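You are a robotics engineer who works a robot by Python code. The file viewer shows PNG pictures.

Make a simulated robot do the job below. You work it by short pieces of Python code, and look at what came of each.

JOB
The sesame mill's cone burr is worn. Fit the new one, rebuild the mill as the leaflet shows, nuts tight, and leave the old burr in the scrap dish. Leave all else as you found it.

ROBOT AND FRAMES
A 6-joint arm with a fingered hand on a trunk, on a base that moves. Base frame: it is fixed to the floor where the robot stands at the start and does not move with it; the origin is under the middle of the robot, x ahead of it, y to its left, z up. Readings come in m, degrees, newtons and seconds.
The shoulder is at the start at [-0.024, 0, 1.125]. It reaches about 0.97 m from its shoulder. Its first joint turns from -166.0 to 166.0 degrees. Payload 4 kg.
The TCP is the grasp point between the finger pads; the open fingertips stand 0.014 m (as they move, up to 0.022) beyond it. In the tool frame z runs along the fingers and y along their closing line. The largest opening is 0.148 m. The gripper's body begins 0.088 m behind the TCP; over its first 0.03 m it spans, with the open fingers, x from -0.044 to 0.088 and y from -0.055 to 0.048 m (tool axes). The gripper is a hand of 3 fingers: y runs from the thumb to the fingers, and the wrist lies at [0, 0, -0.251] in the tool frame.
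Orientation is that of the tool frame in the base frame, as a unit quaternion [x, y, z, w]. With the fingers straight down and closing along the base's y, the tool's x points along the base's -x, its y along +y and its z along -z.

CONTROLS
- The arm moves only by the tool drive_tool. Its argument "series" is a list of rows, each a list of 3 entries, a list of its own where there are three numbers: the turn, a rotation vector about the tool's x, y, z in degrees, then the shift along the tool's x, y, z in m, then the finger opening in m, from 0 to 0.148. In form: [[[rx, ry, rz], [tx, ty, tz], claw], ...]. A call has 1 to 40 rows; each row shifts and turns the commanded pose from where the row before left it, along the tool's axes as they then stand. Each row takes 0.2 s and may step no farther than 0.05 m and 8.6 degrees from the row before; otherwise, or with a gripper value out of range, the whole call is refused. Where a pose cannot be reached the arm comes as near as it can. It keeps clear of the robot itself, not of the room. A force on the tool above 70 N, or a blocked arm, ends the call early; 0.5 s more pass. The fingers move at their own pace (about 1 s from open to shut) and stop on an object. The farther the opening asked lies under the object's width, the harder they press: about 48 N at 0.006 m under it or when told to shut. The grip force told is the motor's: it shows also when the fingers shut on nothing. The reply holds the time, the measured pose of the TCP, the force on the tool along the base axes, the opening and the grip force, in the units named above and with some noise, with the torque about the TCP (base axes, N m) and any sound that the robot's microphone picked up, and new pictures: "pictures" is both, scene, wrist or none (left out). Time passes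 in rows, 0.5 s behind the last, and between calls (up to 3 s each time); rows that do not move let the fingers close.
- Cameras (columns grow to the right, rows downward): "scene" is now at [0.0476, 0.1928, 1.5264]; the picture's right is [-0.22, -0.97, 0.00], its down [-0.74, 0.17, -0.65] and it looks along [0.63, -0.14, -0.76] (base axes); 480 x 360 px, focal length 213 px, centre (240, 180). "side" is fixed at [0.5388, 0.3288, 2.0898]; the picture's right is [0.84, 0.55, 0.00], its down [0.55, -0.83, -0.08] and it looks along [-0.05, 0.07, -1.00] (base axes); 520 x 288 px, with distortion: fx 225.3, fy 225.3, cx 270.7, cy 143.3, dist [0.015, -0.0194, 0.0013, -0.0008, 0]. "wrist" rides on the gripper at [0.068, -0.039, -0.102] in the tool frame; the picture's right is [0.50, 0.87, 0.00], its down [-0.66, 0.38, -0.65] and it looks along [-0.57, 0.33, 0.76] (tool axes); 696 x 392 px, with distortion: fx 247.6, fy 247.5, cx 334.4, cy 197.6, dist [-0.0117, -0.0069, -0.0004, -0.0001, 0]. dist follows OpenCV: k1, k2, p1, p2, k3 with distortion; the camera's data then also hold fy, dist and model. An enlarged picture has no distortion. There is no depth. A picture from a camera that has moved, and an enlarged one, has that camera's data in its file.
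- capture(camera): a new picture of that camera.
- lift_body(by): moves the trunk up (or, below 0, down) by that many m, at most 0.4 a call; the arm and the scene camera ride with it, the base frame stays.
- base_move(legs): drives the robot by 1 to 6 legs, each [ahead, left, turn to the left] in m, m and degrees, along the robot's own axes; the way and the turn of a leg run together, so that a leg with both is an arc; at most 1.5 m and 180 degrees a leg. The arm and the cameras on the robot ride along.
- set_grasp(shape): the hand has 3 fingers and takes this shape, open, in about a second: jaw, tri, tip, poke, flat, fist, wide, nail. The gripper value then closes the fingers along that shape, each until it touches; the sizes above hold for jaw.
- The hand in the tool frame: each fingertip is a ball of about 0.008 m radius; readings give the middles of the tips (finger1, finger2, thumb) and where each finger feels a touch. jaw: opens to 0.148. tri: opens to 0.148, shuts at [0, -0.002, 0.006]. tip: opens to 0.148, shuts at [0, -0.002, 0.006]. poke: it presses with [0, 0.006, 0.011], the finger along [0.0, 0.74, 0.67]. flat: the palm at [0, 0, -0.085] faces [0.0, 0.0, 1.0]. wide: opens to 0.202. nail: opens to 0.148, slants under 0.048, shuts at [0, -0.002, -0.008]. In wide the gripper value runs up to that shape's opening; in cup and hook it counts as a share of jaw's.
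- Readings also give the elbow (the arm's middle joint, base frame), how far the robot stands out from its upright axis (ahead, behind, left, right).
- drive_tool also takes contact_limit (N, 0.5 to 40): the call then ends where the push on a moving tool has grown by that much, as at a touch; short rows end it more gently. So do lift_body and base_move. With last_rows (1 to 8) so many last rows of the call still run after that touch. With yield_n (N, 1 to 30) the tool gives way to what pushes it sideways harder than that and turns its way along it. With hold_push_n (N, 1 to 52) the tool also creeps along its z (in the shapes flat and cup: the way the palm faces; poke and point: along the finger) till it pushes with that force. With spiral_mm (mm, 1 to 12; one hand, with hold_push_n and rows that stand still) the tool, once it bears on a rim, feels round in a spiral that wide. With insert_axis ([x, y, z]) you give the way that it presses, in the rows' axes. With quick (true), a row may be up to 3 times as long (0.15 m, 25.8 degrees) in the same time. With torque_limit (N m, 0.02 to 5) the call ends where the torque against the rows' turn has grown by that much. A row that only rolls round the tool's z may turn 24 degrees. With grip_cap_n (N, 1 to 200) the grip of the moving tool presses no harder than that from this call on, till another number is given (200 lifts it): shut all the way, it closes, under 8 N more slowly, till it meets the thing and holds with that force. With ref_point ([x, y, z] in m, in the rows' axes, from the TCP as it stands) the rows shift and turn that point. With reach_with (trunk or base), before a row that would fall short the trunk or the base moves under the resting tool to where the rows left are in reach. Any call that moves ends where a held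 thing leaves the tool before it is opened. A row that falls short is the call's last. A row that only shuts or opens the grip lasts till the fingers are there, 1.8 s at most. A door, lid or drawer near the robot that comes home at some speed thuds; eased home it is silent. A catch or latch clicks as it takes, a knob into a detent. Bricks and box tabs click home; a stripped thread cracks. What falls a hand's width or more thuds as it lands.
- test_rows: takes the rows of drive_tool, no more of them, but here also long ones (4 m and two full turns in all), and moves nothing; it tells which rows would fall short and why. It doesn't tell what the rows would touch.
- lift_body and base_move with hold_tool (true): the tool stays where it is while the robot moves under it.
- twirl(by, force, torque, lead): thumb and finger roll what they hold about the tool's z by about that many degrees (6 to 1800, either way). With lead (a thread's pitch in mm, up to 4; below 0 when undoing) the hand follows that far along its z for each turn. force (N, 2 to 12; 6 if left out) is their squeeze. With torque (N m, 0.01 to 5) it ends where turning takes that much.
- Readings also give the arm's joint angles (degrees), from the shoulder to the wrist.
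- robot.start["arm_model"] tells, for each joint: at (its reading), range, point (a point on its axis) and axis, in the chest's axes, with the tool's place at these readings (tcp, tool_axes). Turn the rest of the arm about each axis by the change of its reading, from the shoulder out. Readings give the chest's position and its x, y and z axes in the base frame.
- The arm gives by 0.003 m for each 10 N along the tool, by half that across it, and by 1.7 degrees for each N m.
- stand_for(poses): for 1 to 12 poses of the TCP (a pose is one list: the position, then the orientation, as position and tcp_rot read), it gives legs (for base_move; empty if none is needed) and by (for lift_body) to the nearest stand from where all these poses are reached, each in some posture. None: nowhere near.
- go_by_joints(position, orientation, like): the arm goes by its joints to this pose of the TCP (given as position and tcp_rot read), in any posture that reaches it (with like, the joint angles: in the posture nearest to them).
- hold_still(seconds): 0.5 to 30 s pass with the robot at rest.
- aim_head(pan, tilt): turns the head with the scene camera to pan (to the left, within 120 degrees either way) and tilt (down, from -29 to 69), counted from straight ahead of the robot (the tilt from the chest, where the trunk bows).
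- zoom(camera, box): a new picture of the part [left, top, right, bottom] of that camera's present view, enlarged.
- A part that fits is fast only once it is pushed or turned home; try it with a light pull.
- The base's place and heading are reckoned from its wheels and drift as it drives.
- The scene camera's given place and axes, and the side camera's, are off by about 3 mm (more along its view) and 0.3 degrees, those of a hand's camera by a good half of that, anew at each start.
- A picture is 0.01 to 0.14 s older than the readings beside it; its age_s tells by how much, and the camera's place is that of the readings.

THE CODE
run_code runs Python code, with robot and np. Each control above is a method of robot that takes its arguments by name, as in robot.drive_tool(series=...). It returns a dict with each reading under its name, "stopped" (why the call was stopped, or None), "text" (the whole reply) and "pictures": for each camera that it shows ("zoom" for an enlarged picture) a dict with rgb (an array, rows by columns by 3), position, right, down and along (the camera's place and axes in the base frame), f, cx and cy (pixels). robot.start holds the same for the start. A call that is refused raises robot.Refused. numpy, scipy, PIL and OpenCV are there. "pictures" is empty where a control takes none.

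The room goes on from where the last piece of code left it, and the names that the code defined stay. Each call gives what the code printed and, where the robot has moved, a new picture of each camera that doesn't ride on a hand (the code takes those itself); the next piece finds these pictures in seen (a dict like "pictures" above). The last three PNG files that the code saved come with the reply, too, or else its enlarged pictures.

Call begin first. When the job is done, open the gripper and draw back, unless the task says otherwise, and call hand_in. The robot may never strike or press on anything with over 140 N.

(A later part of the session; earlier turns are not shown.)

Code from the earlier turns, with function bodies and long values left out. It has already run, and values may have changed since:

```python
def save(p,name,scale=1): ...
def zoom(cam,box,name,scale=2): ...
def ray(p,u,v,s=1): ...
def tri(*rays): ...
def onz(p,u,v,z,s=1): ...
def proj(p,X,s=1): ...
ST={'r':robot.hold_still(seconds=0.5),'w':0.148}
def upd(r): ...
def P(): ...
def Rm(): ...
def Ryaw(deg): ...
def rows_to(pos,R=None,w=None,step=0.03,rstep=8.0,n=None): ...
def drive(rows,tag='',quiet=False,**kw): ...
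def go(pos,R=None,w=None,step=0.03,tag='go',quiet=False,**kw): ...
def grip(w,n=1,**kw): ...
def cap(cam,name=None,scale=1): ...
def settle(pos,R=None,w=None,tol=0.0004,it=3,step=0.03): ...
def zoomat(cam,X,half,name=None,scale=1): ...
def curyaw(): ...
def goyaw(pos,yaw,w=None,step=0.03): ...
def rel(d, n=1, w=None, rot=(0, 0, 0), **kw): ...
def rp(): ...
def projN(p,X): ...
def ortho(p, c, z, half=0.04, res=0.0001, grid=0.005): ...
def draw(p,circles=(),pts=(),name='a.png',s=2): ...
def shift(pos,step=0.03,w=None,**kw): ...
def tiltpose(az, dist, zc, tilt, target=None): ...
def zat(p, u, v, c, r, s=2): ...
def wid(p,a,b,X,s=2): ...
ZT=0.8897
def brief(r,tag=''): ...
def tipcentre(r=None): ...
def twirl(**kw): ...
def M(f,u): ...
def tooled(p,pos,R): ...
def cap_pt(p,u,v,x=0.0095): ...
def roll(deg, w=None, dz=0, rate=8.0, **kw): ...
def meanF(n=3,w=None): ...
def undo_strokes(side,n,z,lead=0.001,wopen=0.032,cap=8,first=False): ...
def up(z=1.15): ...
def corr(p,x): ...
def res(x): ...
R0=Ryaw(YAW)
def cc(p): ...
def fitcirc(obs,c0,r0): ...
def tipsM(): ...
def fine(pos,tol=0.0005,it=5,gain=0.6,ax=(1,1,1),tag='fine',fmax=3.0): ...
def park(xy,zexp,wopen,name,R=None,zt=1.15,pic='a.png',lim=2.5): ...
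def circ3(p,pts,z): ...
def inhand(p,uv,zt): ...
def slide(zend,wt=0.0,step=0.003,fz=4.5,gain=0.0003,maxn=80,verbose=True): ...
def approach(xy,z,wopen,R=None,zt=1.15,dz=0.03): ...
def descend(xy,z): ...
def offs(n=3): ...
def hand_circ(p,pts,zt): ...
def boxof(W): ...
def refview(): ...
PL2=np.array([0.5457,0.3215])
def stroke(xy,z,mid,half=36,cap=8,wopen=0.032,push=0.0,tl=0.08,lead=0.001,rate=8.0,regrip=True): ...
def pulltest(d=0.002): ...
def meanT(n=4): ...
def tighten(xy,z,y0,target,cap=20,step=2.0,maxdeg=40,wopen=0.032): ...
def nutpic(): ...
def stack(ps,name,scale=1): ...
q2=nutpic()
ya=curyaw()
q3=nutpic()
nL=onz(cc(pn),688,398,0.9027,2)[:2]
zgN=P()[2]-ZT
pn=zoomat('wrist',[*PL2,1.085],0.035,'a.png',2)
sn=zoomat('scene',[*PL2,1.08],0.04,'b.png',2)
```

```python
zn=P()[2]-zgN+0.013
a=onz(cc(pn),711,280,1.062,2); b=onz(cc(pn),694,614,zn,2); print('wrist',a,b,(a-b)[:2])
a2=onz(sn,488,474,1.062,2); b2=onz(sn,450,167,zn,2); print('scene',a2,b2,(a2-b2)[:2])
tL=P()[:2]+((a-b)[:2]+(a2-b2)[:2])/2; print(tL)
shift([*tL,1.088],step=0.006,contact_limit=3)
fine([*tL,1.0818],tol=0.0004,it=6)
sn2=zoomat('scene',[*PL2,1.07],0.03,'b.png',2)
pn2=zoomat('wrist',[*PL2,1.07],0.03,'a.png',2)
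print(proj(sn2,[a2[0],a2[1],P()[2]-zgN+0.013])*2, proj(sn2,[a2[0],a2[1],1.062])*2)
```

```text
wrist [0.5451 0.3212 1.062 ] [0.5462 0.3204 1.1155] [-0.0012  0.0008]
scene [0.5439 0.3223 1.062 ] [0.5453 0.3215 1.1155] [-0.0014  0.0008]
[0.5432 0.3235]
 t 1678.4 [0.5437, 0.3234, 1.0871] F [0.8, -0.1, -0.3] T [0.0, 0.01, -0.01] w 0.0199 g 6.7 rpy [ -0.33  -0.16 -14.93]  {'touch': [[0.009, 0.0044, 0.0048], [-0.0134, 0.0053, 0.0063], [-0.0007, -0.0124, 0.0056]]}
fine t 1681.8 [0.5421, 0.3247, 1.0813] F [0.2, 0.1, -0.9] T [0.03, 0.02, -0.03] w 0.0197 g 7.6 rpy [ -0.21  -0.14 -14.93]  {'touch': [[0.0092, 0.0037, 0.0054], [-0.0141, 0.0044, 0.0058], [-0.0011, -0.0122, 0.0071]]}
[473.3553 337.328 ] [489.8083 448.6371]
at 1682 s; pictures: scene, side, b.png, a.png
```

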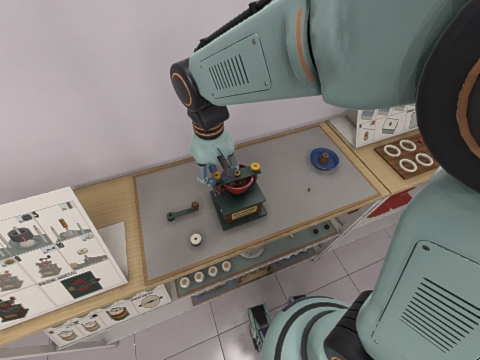

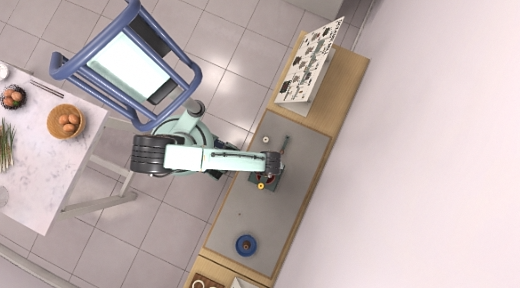

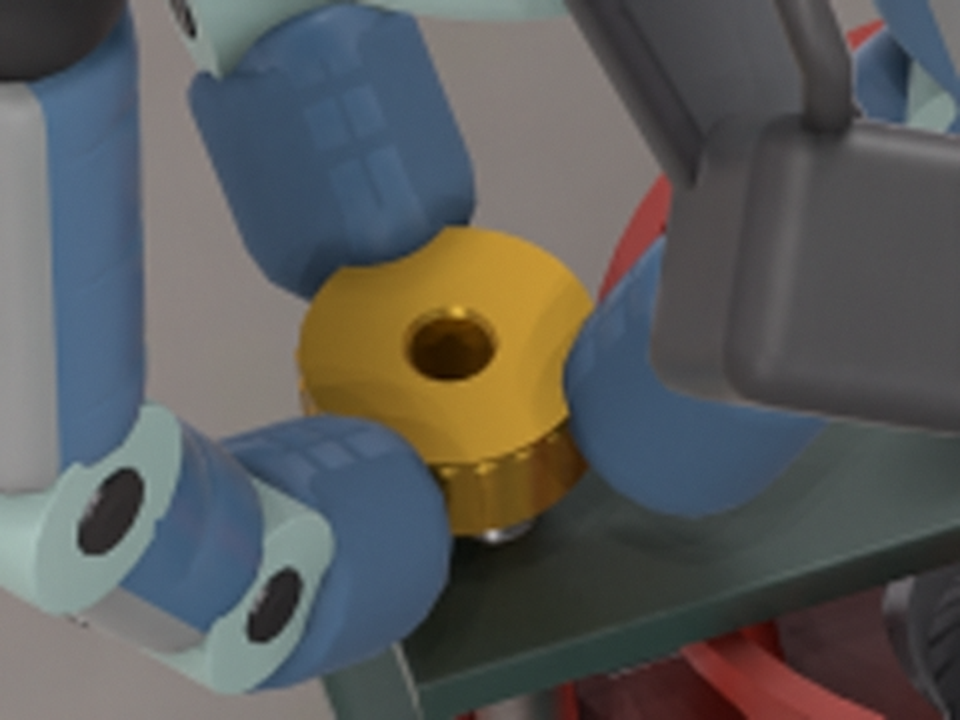

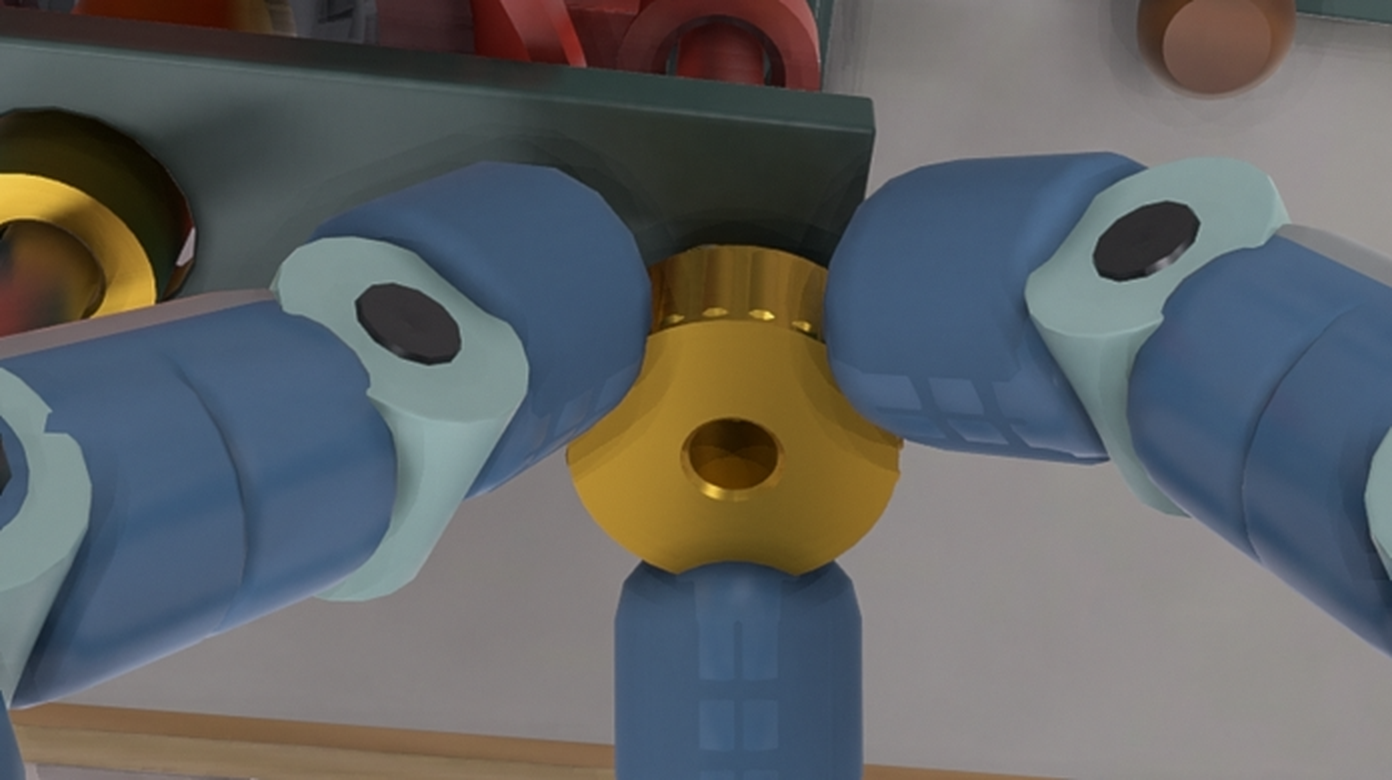

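```python
fine([*tL,1.0808],tol=0.0006,it=6,gain=0.5)
sn2=zoomat('scene',[*PL2,1.07],0.03,'a.png',2)
print(proj(sn2,[a2[0],a2[1],P()[2]-zgN+0.013])*2)
if np.linalg.norm(P()[:2]-tL)<0.001:
    c=slide(1.0700,wt=0.3,step=0.001,fz=2.0)
    print(tipcentre())
    sn3=zoomat('scene',[*PL2,1.07],0.03,'b.png',2)
```

```text
fine t 1684.5 [0.5437, 0.3233, 1.0801] F [0.5, -0.1, -1.4] T [0.01, 0.02, 0.01] w 0.0197 g 7.3 rpy [ -0.33  -0.16 -14.93]  {'touch': [[0.0098, 0.0038, 0.0047], [-0.0144, 0.0055, 0.0063], [-0.0012, -0.0118, 0.0058]]}
[474.9711 316.2237]
[0.5439, 0.3241, 1.08] [ 0.2  -0.23 -0.42] 
[0.544, 0.3241, 1.08] [-0.67  0.11 -0.41] 
[0.5442, 0.3248, 1.0786] [-0.04  0.11 -0.41] 
[0.5438, 0.3246, 1.0796] [-0.23  0.06  0.53] 
[0.5438, 0.3233, 1.0763] [-0.3   0.36  3.98] 
contact [0.5438 0.3233 1.0763] [-0.3   0.36  3.98]
(array([-0.002 , -0.0002,  0.0058]), np.float64(0.017358146049400114), array([0.5457, 0.3226, 1.0705]))
at 1690 s; pictures: scene, side, a.png, b.png
```

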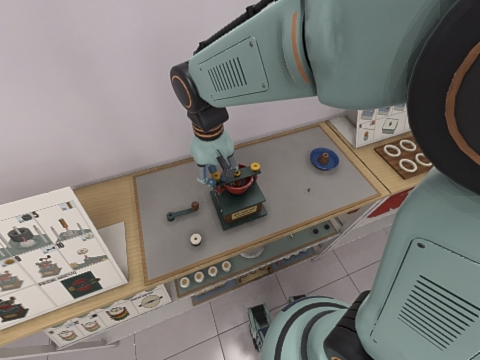

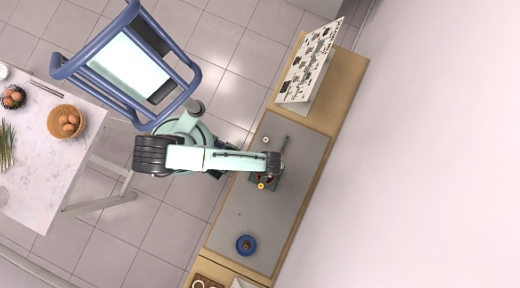

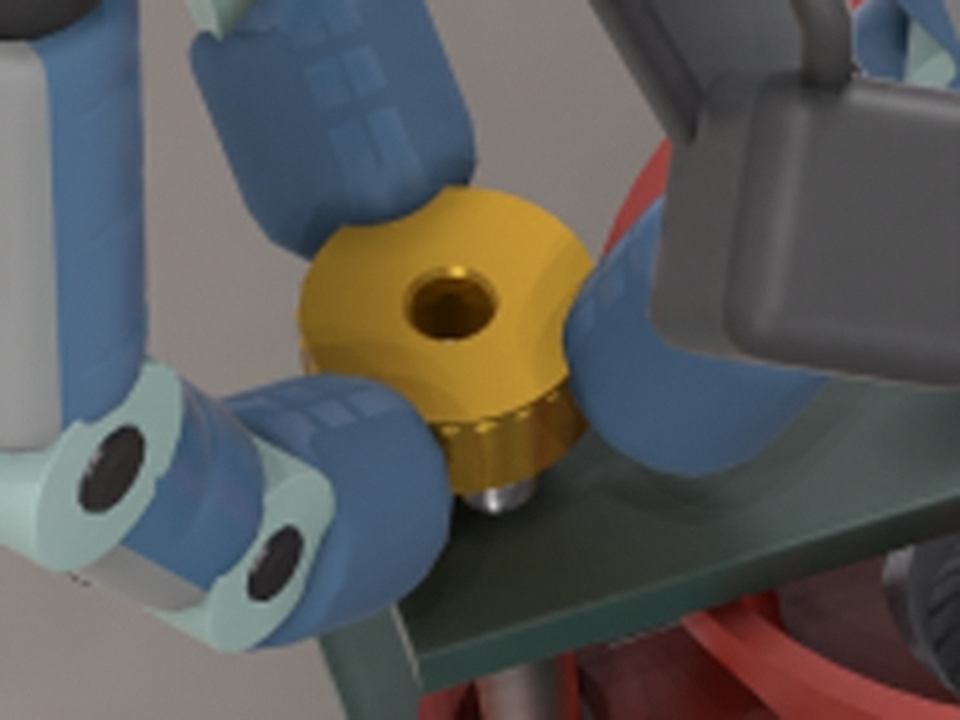

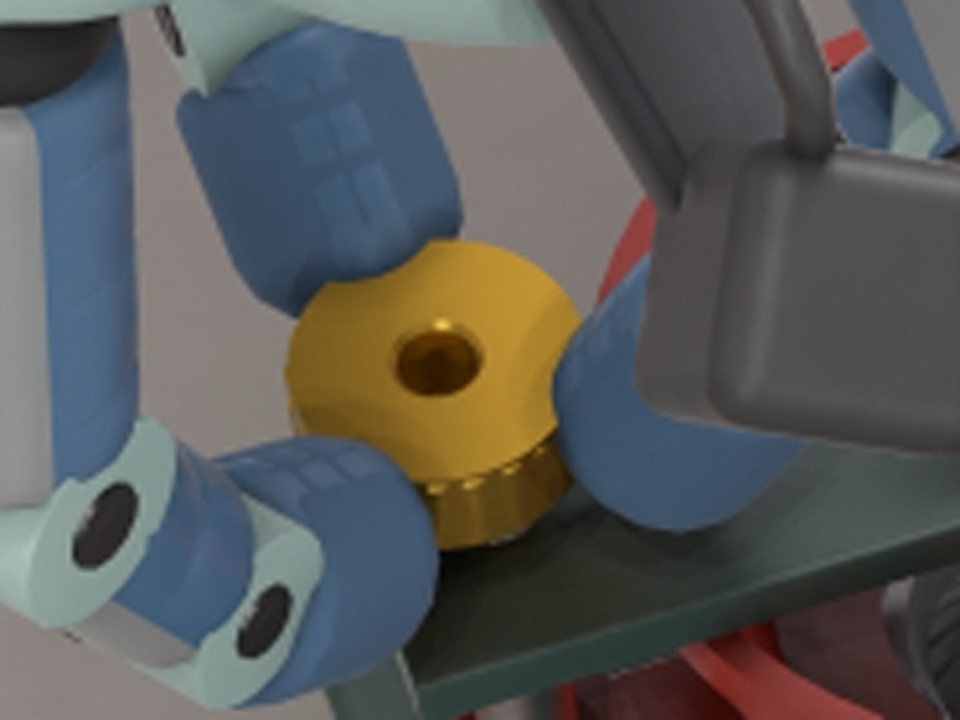

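```python
rel([0,0,0.005],3)
print(meanF(),tipcentre())
sn3=zoomat('scene',[*PL2,1.07],0.03,'b.png',2)
pn3=zoomat('wrist',[*PL2,1.07],0.03,'a.png',2)
print(proj(sn3,[a2[0],a2[1],P()[2]-zgN+0.013])*2,proj(sn3,[a2[0],a2[1],1.052])*2)
```

```text
t 1690.8 [0.5427, 0.3242, 1.0818] F [0.4, 0.1, 0.2] T [0.0, 0.01, 0.0] w 0.0185 g 6.7 rpy [ -0.21  -0.14 -14.93]  {'touch': [[0.0087, 0.0054, 0.006], [-0.014, 0.0059, 0.0057], [-0.0012, -0.0111, 0.0059]]}
[ 0.04 -0.05 -0.35] (array([-0.0025,  0.0004,  0.0064]), np.float64(0.01802048589656843), array([0.5454, 0.3239, 1.0752]))
[473.2168 320.0074] [499.8796 500.3882]
at 1692 s; pictures: scene, side, b.png, a.png
```

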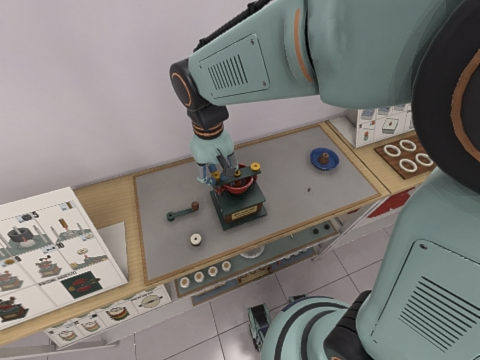

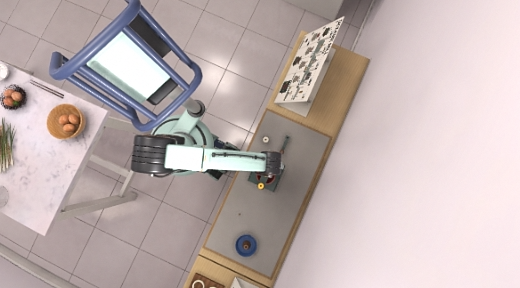

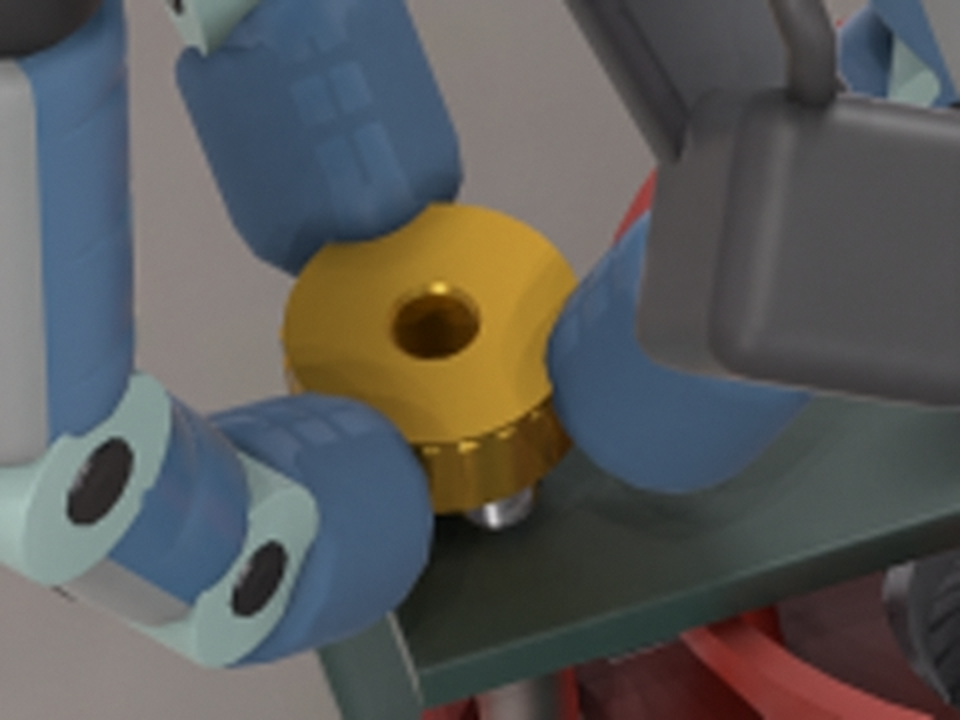

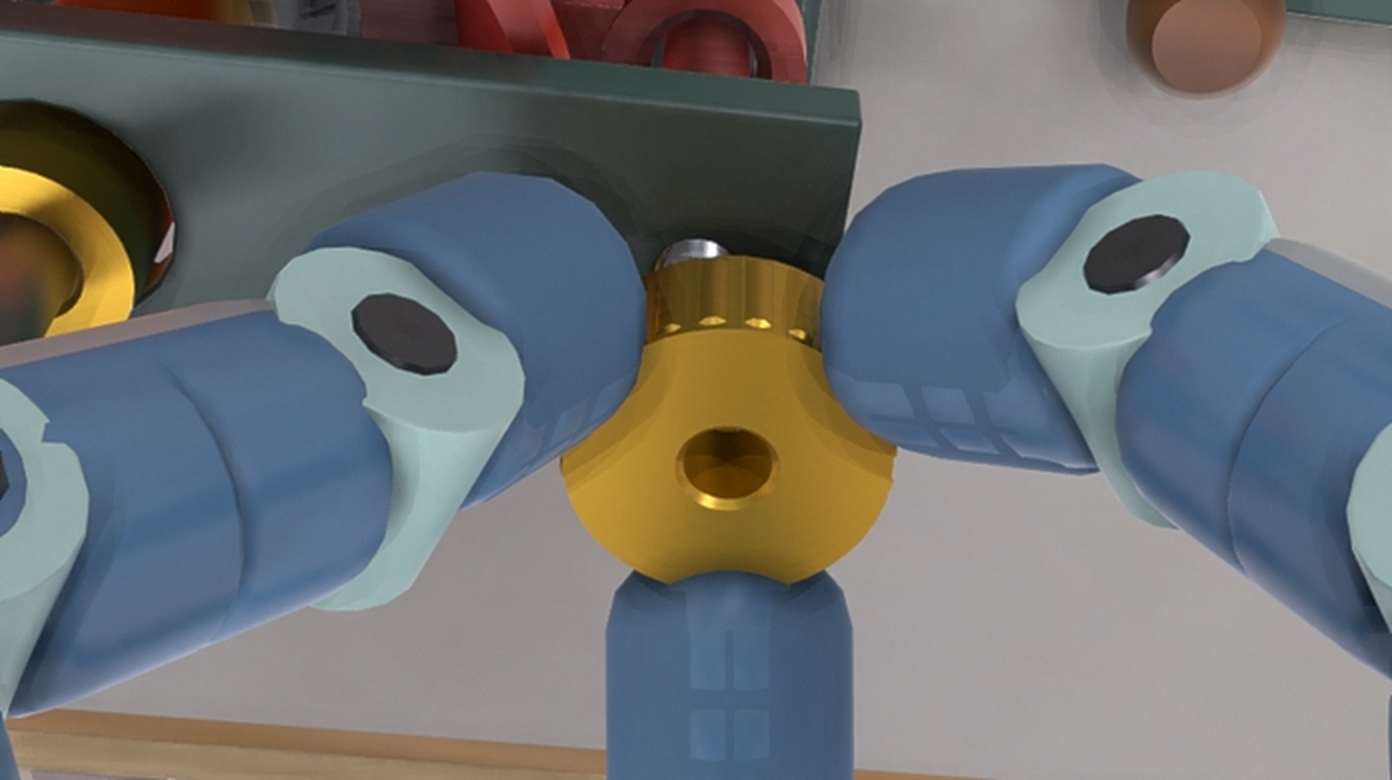

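```python
from scipy import ndimage as ndi
def findhole(p,guess,rad=45,thr=None):
    im=p['rgb'].astype(float); g=im[...,0]
    u0,v0=guess; H_,W_=g.shape
    yy,xx=np.mgrid[:H_,:W_]; win=(xx-u0)**2+(yy-v0)**2<rad**2
    ref=np.percentile(g[win],75)
    m=ndi.binary_fill_holes(ndi.binary_opening((g<ref*0.72)&win,iterations=1))
    lab,n=ndi.label(m); best=None
    for k in range(1,n+1):
        mk=lab==k; A=mk.sum(); cy,cx=ndi.center_of_mass(mk)
        if (mk&~ndi.binary_erosion(win,iterations=2)).any(): continue
        if best is None or A>best[0]: best=(A,cx,cy)
    return best
def nuterr(a2,zg,h=0.013,name=None,rad=45):
    s=zoomat('scene',[a2[0],a2[1],P()[2]-zg+h],0.03,name,2)
    zt=P()[2]-zg+h
    g=proj(s,[a2[0],a2[1],zt]); b=findhole(s,g,rad)
    X=onz(s,b[1],b[2]-0.8,zt,1)
    return a2[:2]-X[:2],b
for i in range(5):
    e,b=nuterr(a2,zgN,name='a.png'); print(P(),e,b)
    if np.linalg.norm(e)<0.0006: break
    rel([*(e*0.7),0],1,quiet=True)
```

```text
Traceback (most recent call last):
  File "code127", line 21, in <module>
    e,b=nuterr(a2,zgN,name='a.png'); print(P(),e,b)
        ~~~~~~^^^^^^^^^^^^^^^^^^^^^
  File "code127", line 18, in nuterr
    X=onz(s,b[1],b[2]-0.8,zt,1)
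            ~^^^
TypeError: 'NoneType' object is not subscriptable
at 1692 s; pictures: a.png
```

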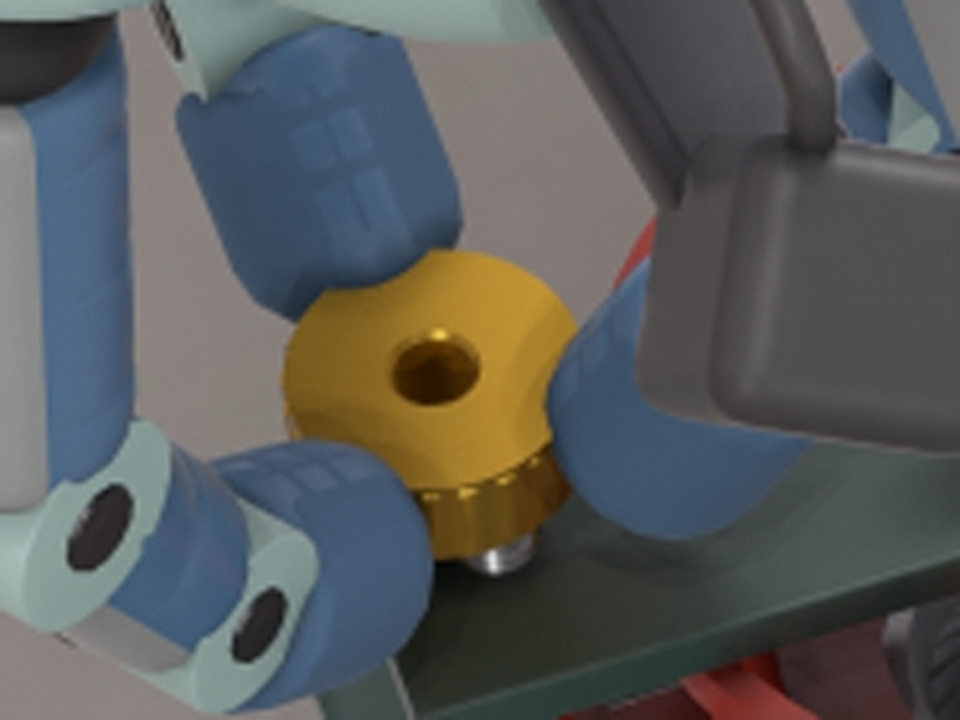

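```python
for i in range(5):
    e,b=nuterr(a2,zgN,name='a.png',rad=58); print(P(),e,b)
    if np.linalg.norm(e)<0.0006: break
    rel([*(e*0.7),0],1,quiet=True)
```

```text
[0.5428 0.3242 1.0816] [-0.0004 -0.0034] (np.int64(1232), np.float64(215.7978896103896), np.float64(185.875))
[0.5426 0.3218 1.0813] [ 0.     -0.0003] (np.int64(1231), np.float64(234.38505280259952), np.float64(186.01624695369617))
at 1692 s; pictures: scene, side, a.png
```

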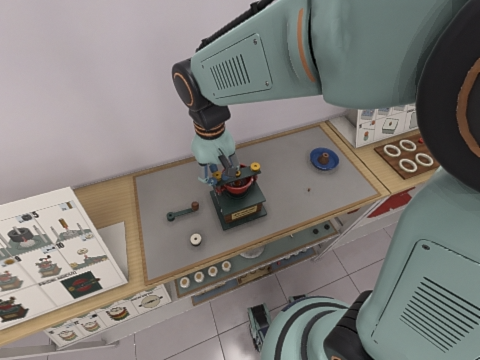

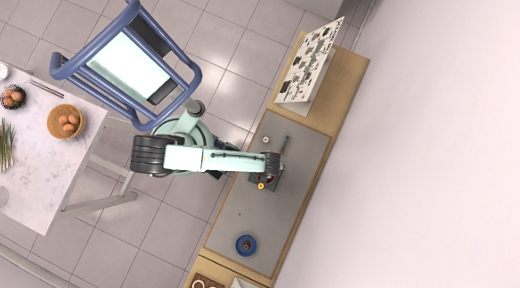

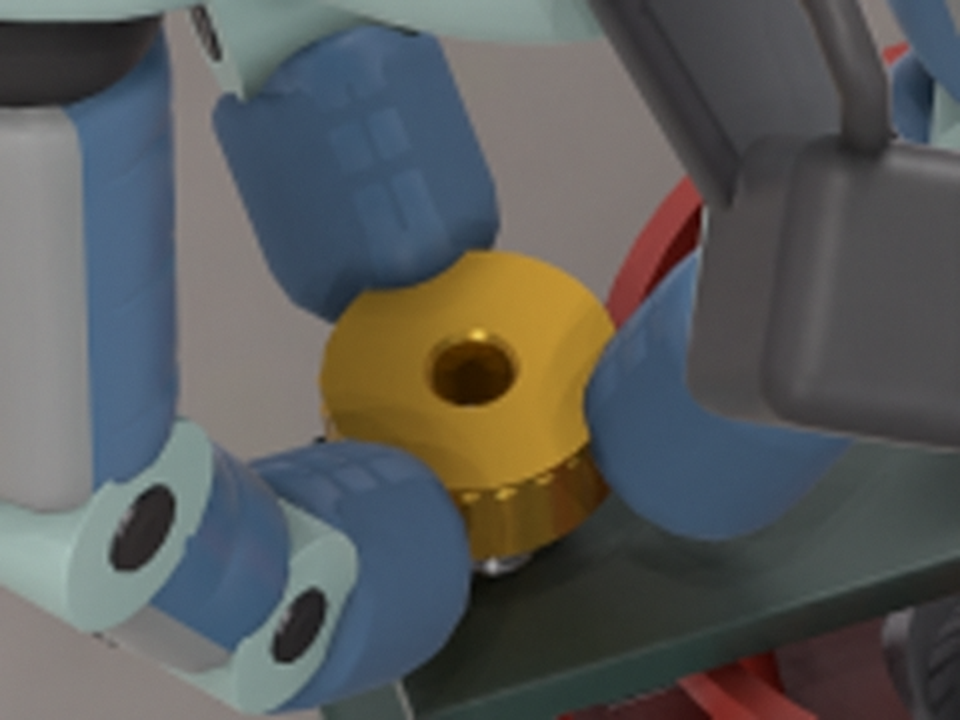

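```python
def vslide(a2,zg,zend,zfree,h=0.013,step=0.0012,fz=2.0,rad=58):
    for i in range(25):
        e,b=nuterr(a2,zg,h,rad=rad)
        if P()[2]<zfree: e=e*0
        dz=-step if np.linalg.norm(e)<0.0009 else 0
        r=drive([[[0,0,0],Rm().inv().apply([*(e*0.6),dz]).tolist(),float(ST['w'])]]+[[[0,0,0],[0,0,0],float(ST['w'])]]*3,quiet=True)
        f=np.array(r['mean force']); print(e,r['position'],f)
        if f[2]>fz: print('contact'); return True
        if P()[2]<zend: return False
vslide(a2,zgN,1.070,1.0755)
print(tipcentre())
sn3=zoomat('scene',[*PL2,1.07],0.03,'b.png',2)
pn3=zoomat('wrist',[*PL2,1.07],0.03,'a.png',2)
```

```text
[ 0.     -0.0003] [0.5431, 0.3207, 1.0793] [ 0.03  0.06 -0.32]
[0.0003 0.0005] [0.5432, 0.3224, 1.0782] [-0.29 -0.18 -0.32]
[-0.0012 -0.0002] [0.5439, 0.3217, 1.078] [-0.1   0.38 -0.59]
[-0.0004 -0.0003] [0.5435, 0.3219, 1.0773] [-0.26  0.15 -0.39]
[-0.0001 -0.0004] [0.5423, 0.3209, 1.0745] [-0.07 -0.34 -0.04]
[-0. -0.] [0.5419, 0.3224, 1.074] [-0.83 -0.1  -0.12]
[-0. -0.] [0.5436, 0.3213, 1.0738] [-0.65  0.01 -0.73]
[ 0. -0.] [0.5435, 0.3213, 1.0734] [-0.4  -0.03  1.68]
[ 0. -0.] [0.5419, 0.3212, 1.0722] [0.04 0.22 2.37]
contact
(array([-0.0028,  0.0006,  0.0053]), np.float64(0.018180976260523153), array([0.5447, 0.321 , 1.0669]))
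at 1700 s; pictures: scene, side, b.png, a.png
```

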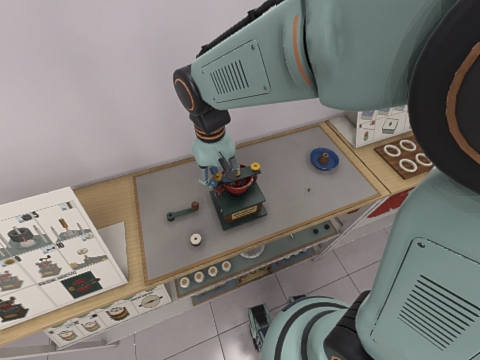

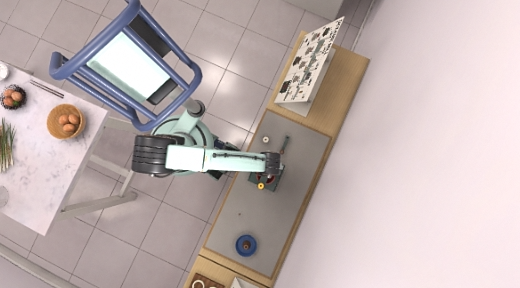

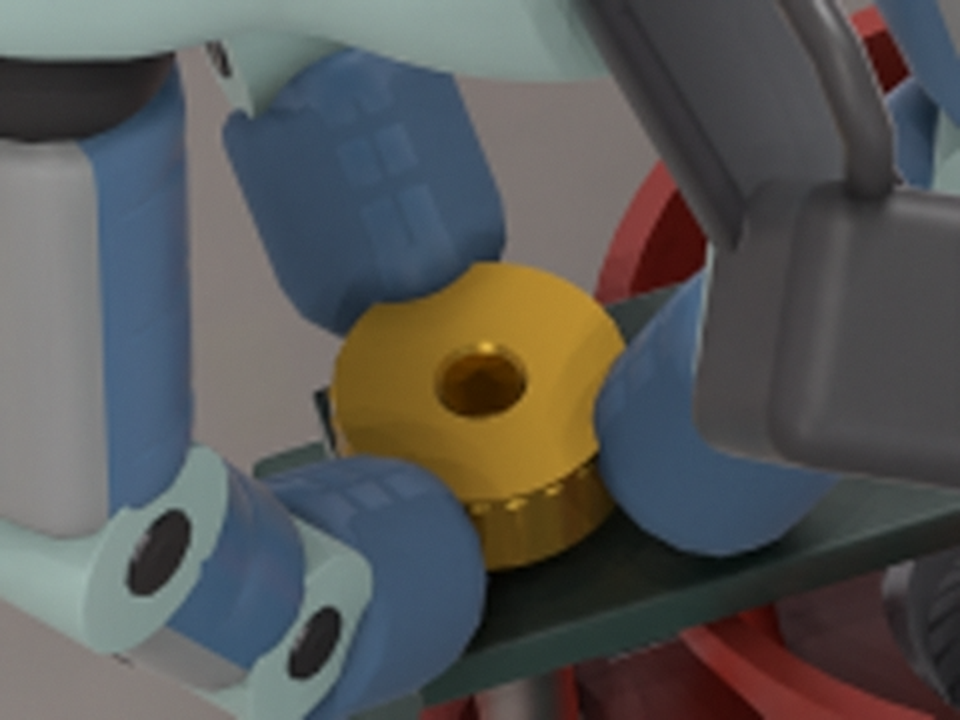

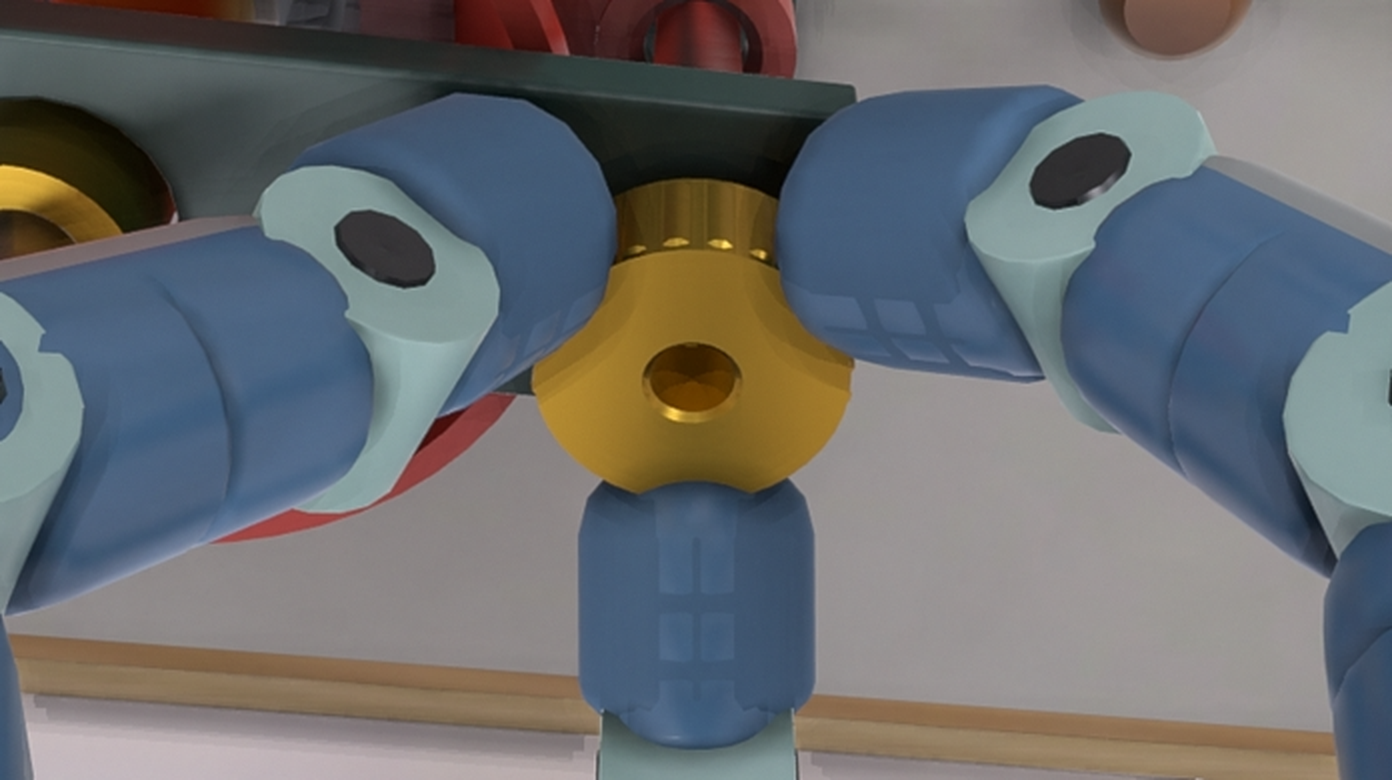

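```python
xyL=np.array([0.5453,0.3212]); nst=0
for i in range(3): r=stroke(xyL,1.0722,-51,push=0.001); nst+=1
pulltest(0.003)
pn2=zoomat('wrist',[*PL2,1.07],0.03,'a.png',2)
sn2=zoomat('scene',[*PL2,1.07],0.03,'b.png',2)
```

```text
turned 72.0 z 1.0702 T 0.02 0.02 F [-2.64, 1.34, 0.01] w 0.0191 g 8.3 ctr [0.5462 0.3227]  
turned 71.6 z 1.0712 T -0.01 0.01 F [-0.94, 0.57, 0.09] w 0.0224 g 5.4 ctr [0.5461 0.3217]  
turned 71.8 z 1.0714 T 0.05 0.03 F [-3.84, 1.24, 0.65] w 0.0194 g 8.1 ctr [0.5458 0.3197]  
pull [-3.16  0.97 -3.69] -0.0005
at 1726 s; pictures: scene, side, a.png, b.png
```

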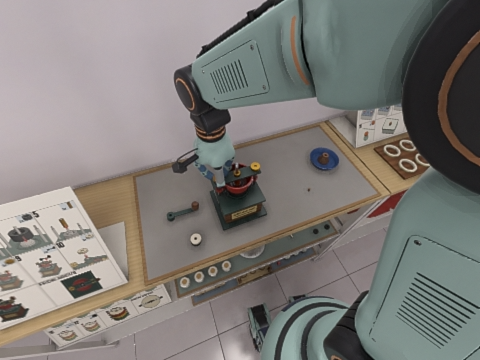

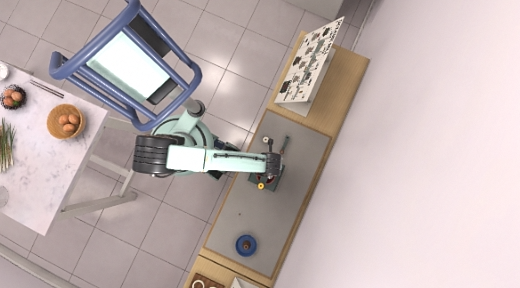

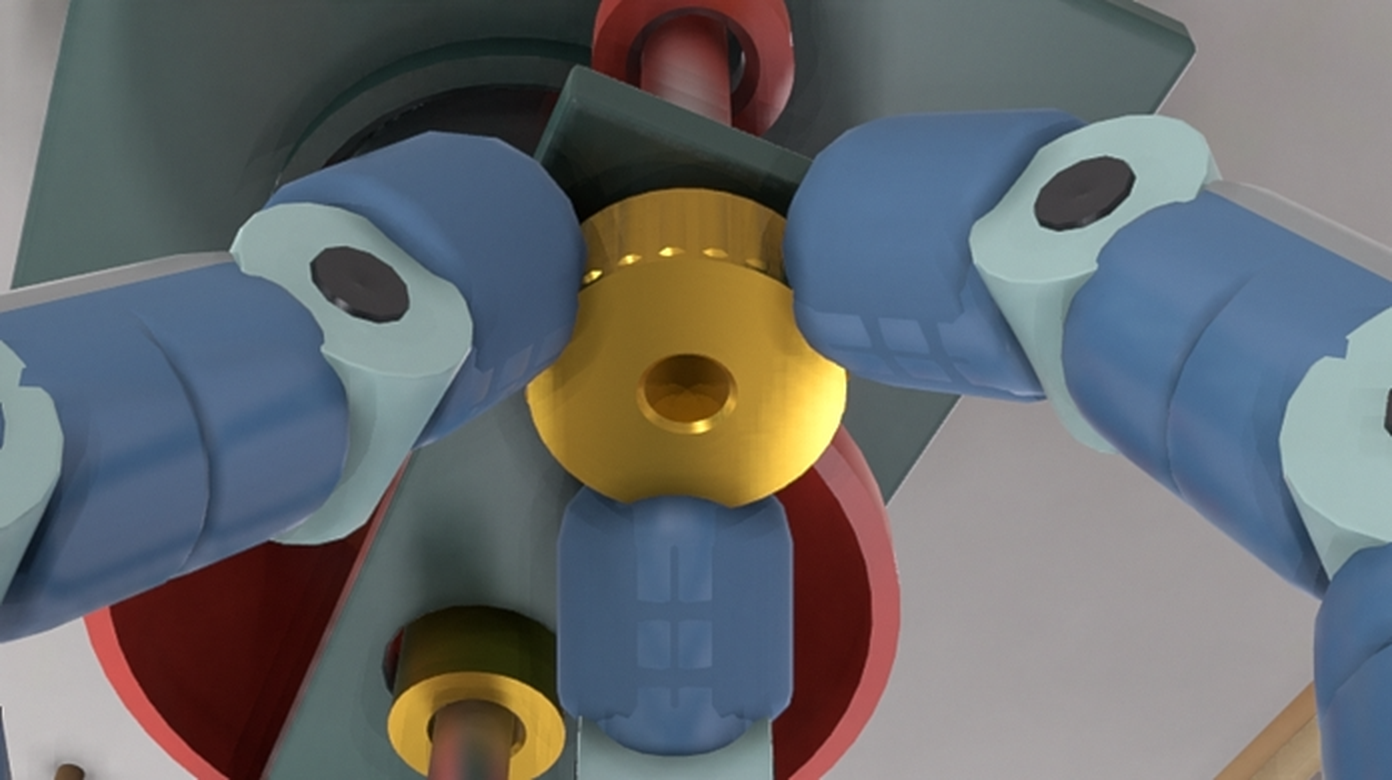

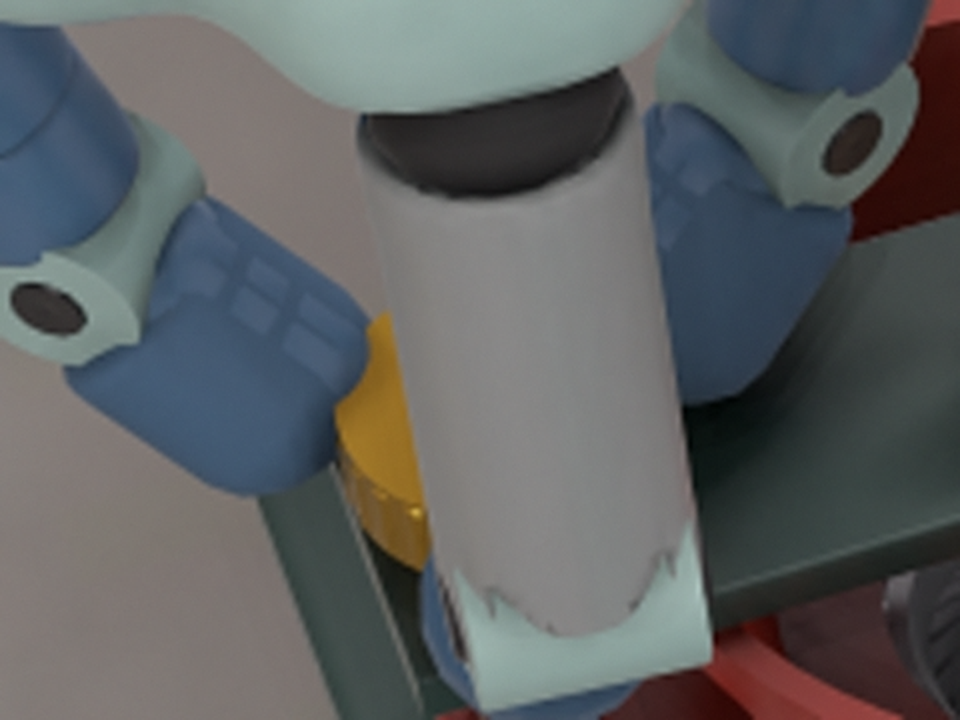

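```python
xyL=np.array([0.5450,0.3215]); z=1.0716
for i in range(22):
    z=max(z-0.0002,1.0693)
    r=stroke(xyL,z,-51,rate=8.0 if nst<17 else 5.0,tl=0.08 if nst<17 else 0.07); nst+=1
    if r['stopped'] or abs(ST['r']['ft_torque'][2])>0.09: break
print(nst,z)
pn2=zoomat('wrist',[*PL2,1.07],0.03,'a.png',2)
```

```text
turned 72.7 z 1.0704 T 0.04 0.03 F [-2.89, 0.81, 0.08] w 0.021 g 8.0 ctr [0.5456 0.3213]  
turned 71.9 z 1.0709 T 0.02 0.03 F [0.39, 3.01, -0.21] w 0.0195 g 7.7 ctr [0.5464 0.3214]  
turned 71.9 z 1.0716 T 0.03 0.0 F [1.54, -0.44, -0.24] w 0.0207 g 5.7 ctr [0.5458 0.3219]  
turned 72.2 z 1.0712 T 0.05 0.05 F [-0.09, 0.2, 0.15] w 0.0202 g 8.1 ctr [0.5453 0.321 ]  
turned 71.7 z 1.0697 T -0.01 0.05 F [1.84, -0.41, -0.21] w 0.021 g 8.4 ctr [0.5457 0.321 ]  
turned 72.3 z 1.0702 T 0.05 0.03 F [2.84, 0.29, -0.16] w 0.0211 g 7.8 ctr [0.5451 0.3214]  
turned 72.3 z 1.0693 T 0.01 0.03 F [-0.35, -0.53, -0.42] w 0.0189 g 6.7 ctr [0.5453 0.322 ]  
turned 71.6 z 1.0689 T 0.04 0.03 F [-0.18, -0.29, 0.08] w 0.0191 g 8.2 ctr [0.545  0.3216]  
turned 71.6 z 1.0692 T 0.03 0.0 F [-0.59, -0.03, -0.01] w 0.0187 g 6.4 ctr [0.5441 0.3215]  
turned 72.3 z 1.0671 T 0.01 0.01 F [0.37, -0.25, 0.34] w 0.0207 g 7.8 ctr [0.5458 0.3208]  
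turned 72.0 z 1.0684 T -0.01 0.03 F [-0.01, 0.15, 0.08] w 0.0207 g 7.5 ctr [0.5449 0.3216]  
turned 72.0 z 1.0693 T 0.03 0.02 F [-0.62, -2.75, 0.03] w 0.0193 g 7.9 ctr [0.5455 0.3213]  
turned 71.5 z 1.0682 T 0.03 0.04 F [-0.25, -0.27, -0.04] w 0.0219 g 8.2 ctr [0.5451 0.3212]  
turned 71.9 z 1.0687 T 0.04 0.05 F [0.97, 2.57, 0.05] w 0.0212 g 8.1 ctr [0.5456 0.3196]  
turned 72.0 z 1.0688 T 0.02 0.04 F [0.89, 2.12, -0.03] w 0.0207 g 8.1 ctr [0.5451 0.3206]  
turned 72.0 z 1.0692 T -0.01 -0.06 F [-2.4, 1.34, 0.3] w 0.0227 g 7.9 ctr [0.5452 0.3218]  
turned 71.4 z 1.0686 T 0.05 0.0 F [-1.61, -0.49, 0.11] w 0.0212 g 6.2 ctr [0.5456 0.3214]  
roll t 1869.0 [0.5456, 0.3207, 1.0689] F [0.3, -0.8, -0.4] T [-0.03, 0.01, 0.02] w 0.0216 g 8.3 rpy [ -0.03  -0.32 -80.83] STOP: stopped in row 15: the torque grew by the amount asked; the commanded pose is now the measured one {'touch': [[0.01, 0.0066, 0.0052], [-0.0111, 0.0062, 0.0066], [-0.0006, -0.0117, 0.0043]]}
turned 65.4 z 1.0689 T 0.02 0.06 F [0.27, 0.03, 0.29] w 0.0216 g 7.6 ctr [0.5455 0.3203]  
21 1.0693
at 1870 s; pictures: scene, side, a.png
```

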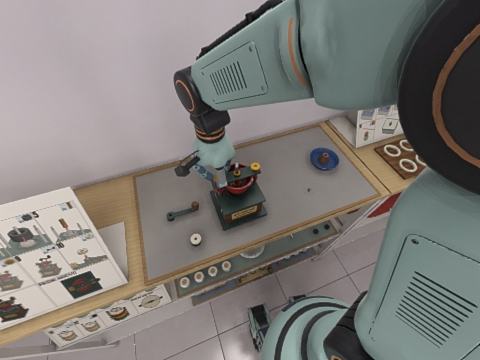

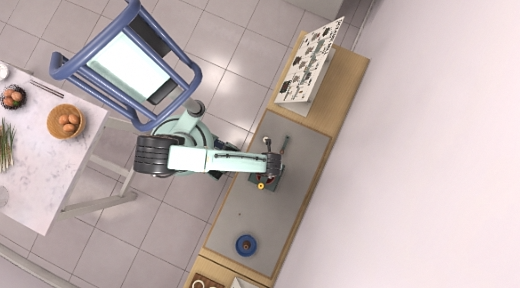

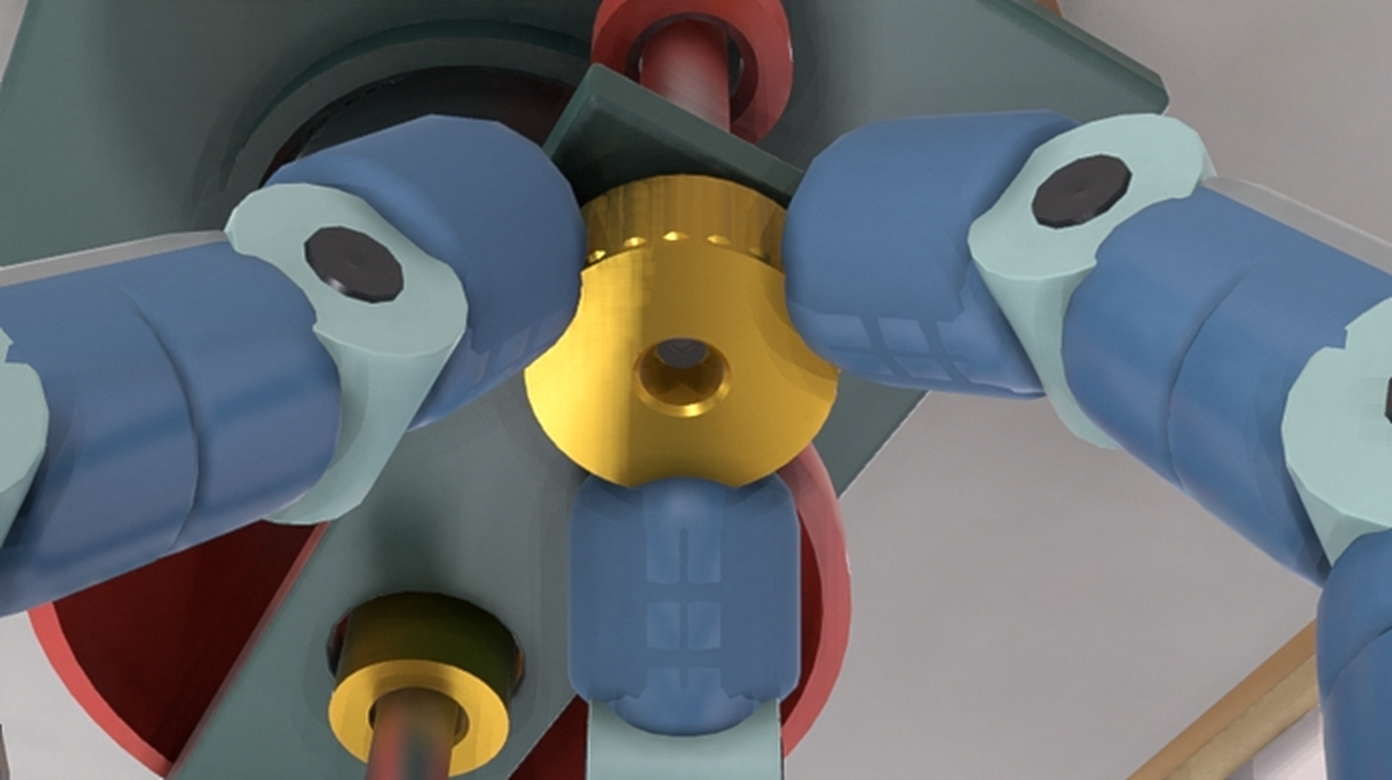

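```python
T=tighten(xyL,1.0690,-22,0.175,step=4.0,maxdeg=52)
print(meanT(6))
pn2=zoomat('wrist',[*PL2,1.07],0.03,'a.png',2)
```

```text
T0 0.007 gripped 0.003 14.0 [0.49, -0.02, 0.02] [0.5452 0.3224 1.0696]
3.4 0.067 20.4 [3.31, -0.58, 0.1] 
7.4 0.08 20.2 [2.8, -0.01, 0.31] 
11.6 0.09 20.3 [2.97, -0.77, 0.17] 
15.6 0.11 19.9 [3.06, -0.77, -0.29] 
19.7 0.113 20.2 [3.22, -0.39, -0.05] 
23.3 0.11 20.0 [2.77, -0.78, 0.17] 
27.5 0.123 20.4 [3.4, 0.88, -0.21] 
31.4 0.143 19.7 [2.84, -0.79, -0.35] 
35.4 0.15 19.4 [2.71, -0.41, 0.12] 
39.2 0.153 19.6 [2.55, -0.61, -0.49] 
43.7 0.127 19.9 [2.18, 2.35, -0.06] 
47.6 0.153 20.1 [1.01, 2.44, -0.09] 
51.5 0.183 19.7 [0.76, 2.25, 0.58] 
0.18000000000000002
at 1908 s; pictures: scene, side, a.png
```

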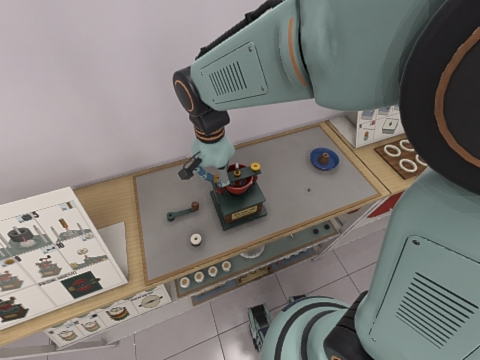

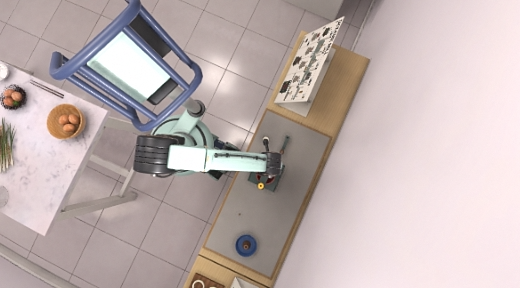

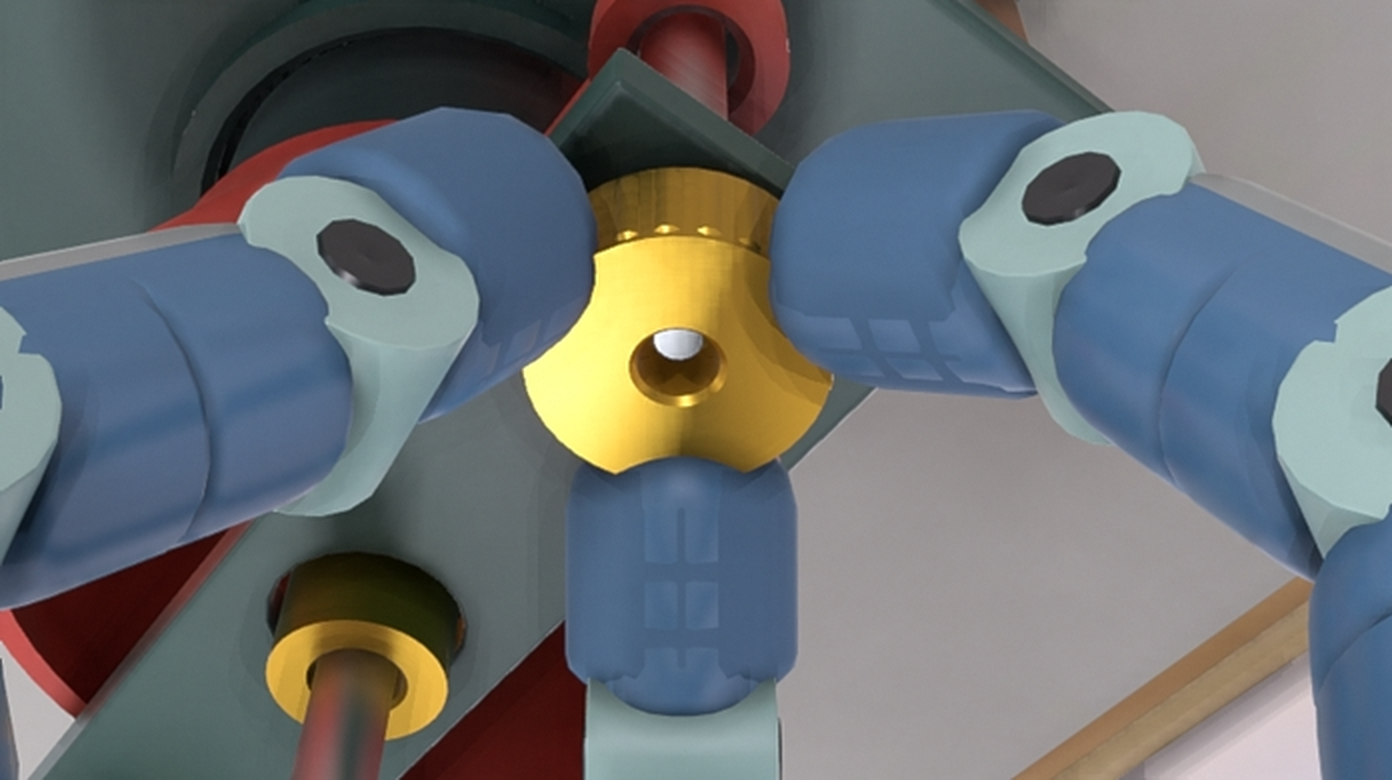

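```python
grip(0.034,2,quiet=True)
roll(-51-curyaw(),rate=20,quiet=True)
rel([0,0,0.03],4,contact_limit=3)
shift([*P()[:2],1.15],quiet=True)
go([0.48,0.40,1.15],R0,0.056,quiet=True)
V3,V4=refview()
```

```text
t 1911.2 [0.5458, 0.32, 1.1004] F [0.0, 0.1, 0.9] T [0.0, -0.04, 0.01] w 0.0344 g 0.0 rpy [  0.04  -0.36 -50.93]  
fine t 1917.2 [0.4415, 0.3276, 1.0924] F [-0.5, -0.3, 0.4] T [0.01, -0.02, 0.01] w 0.1472 g 0.0 rpy [ 12.79 -21.04 -77.41]
at 1917 s; pictures: scene, side, a.png, b.png
```

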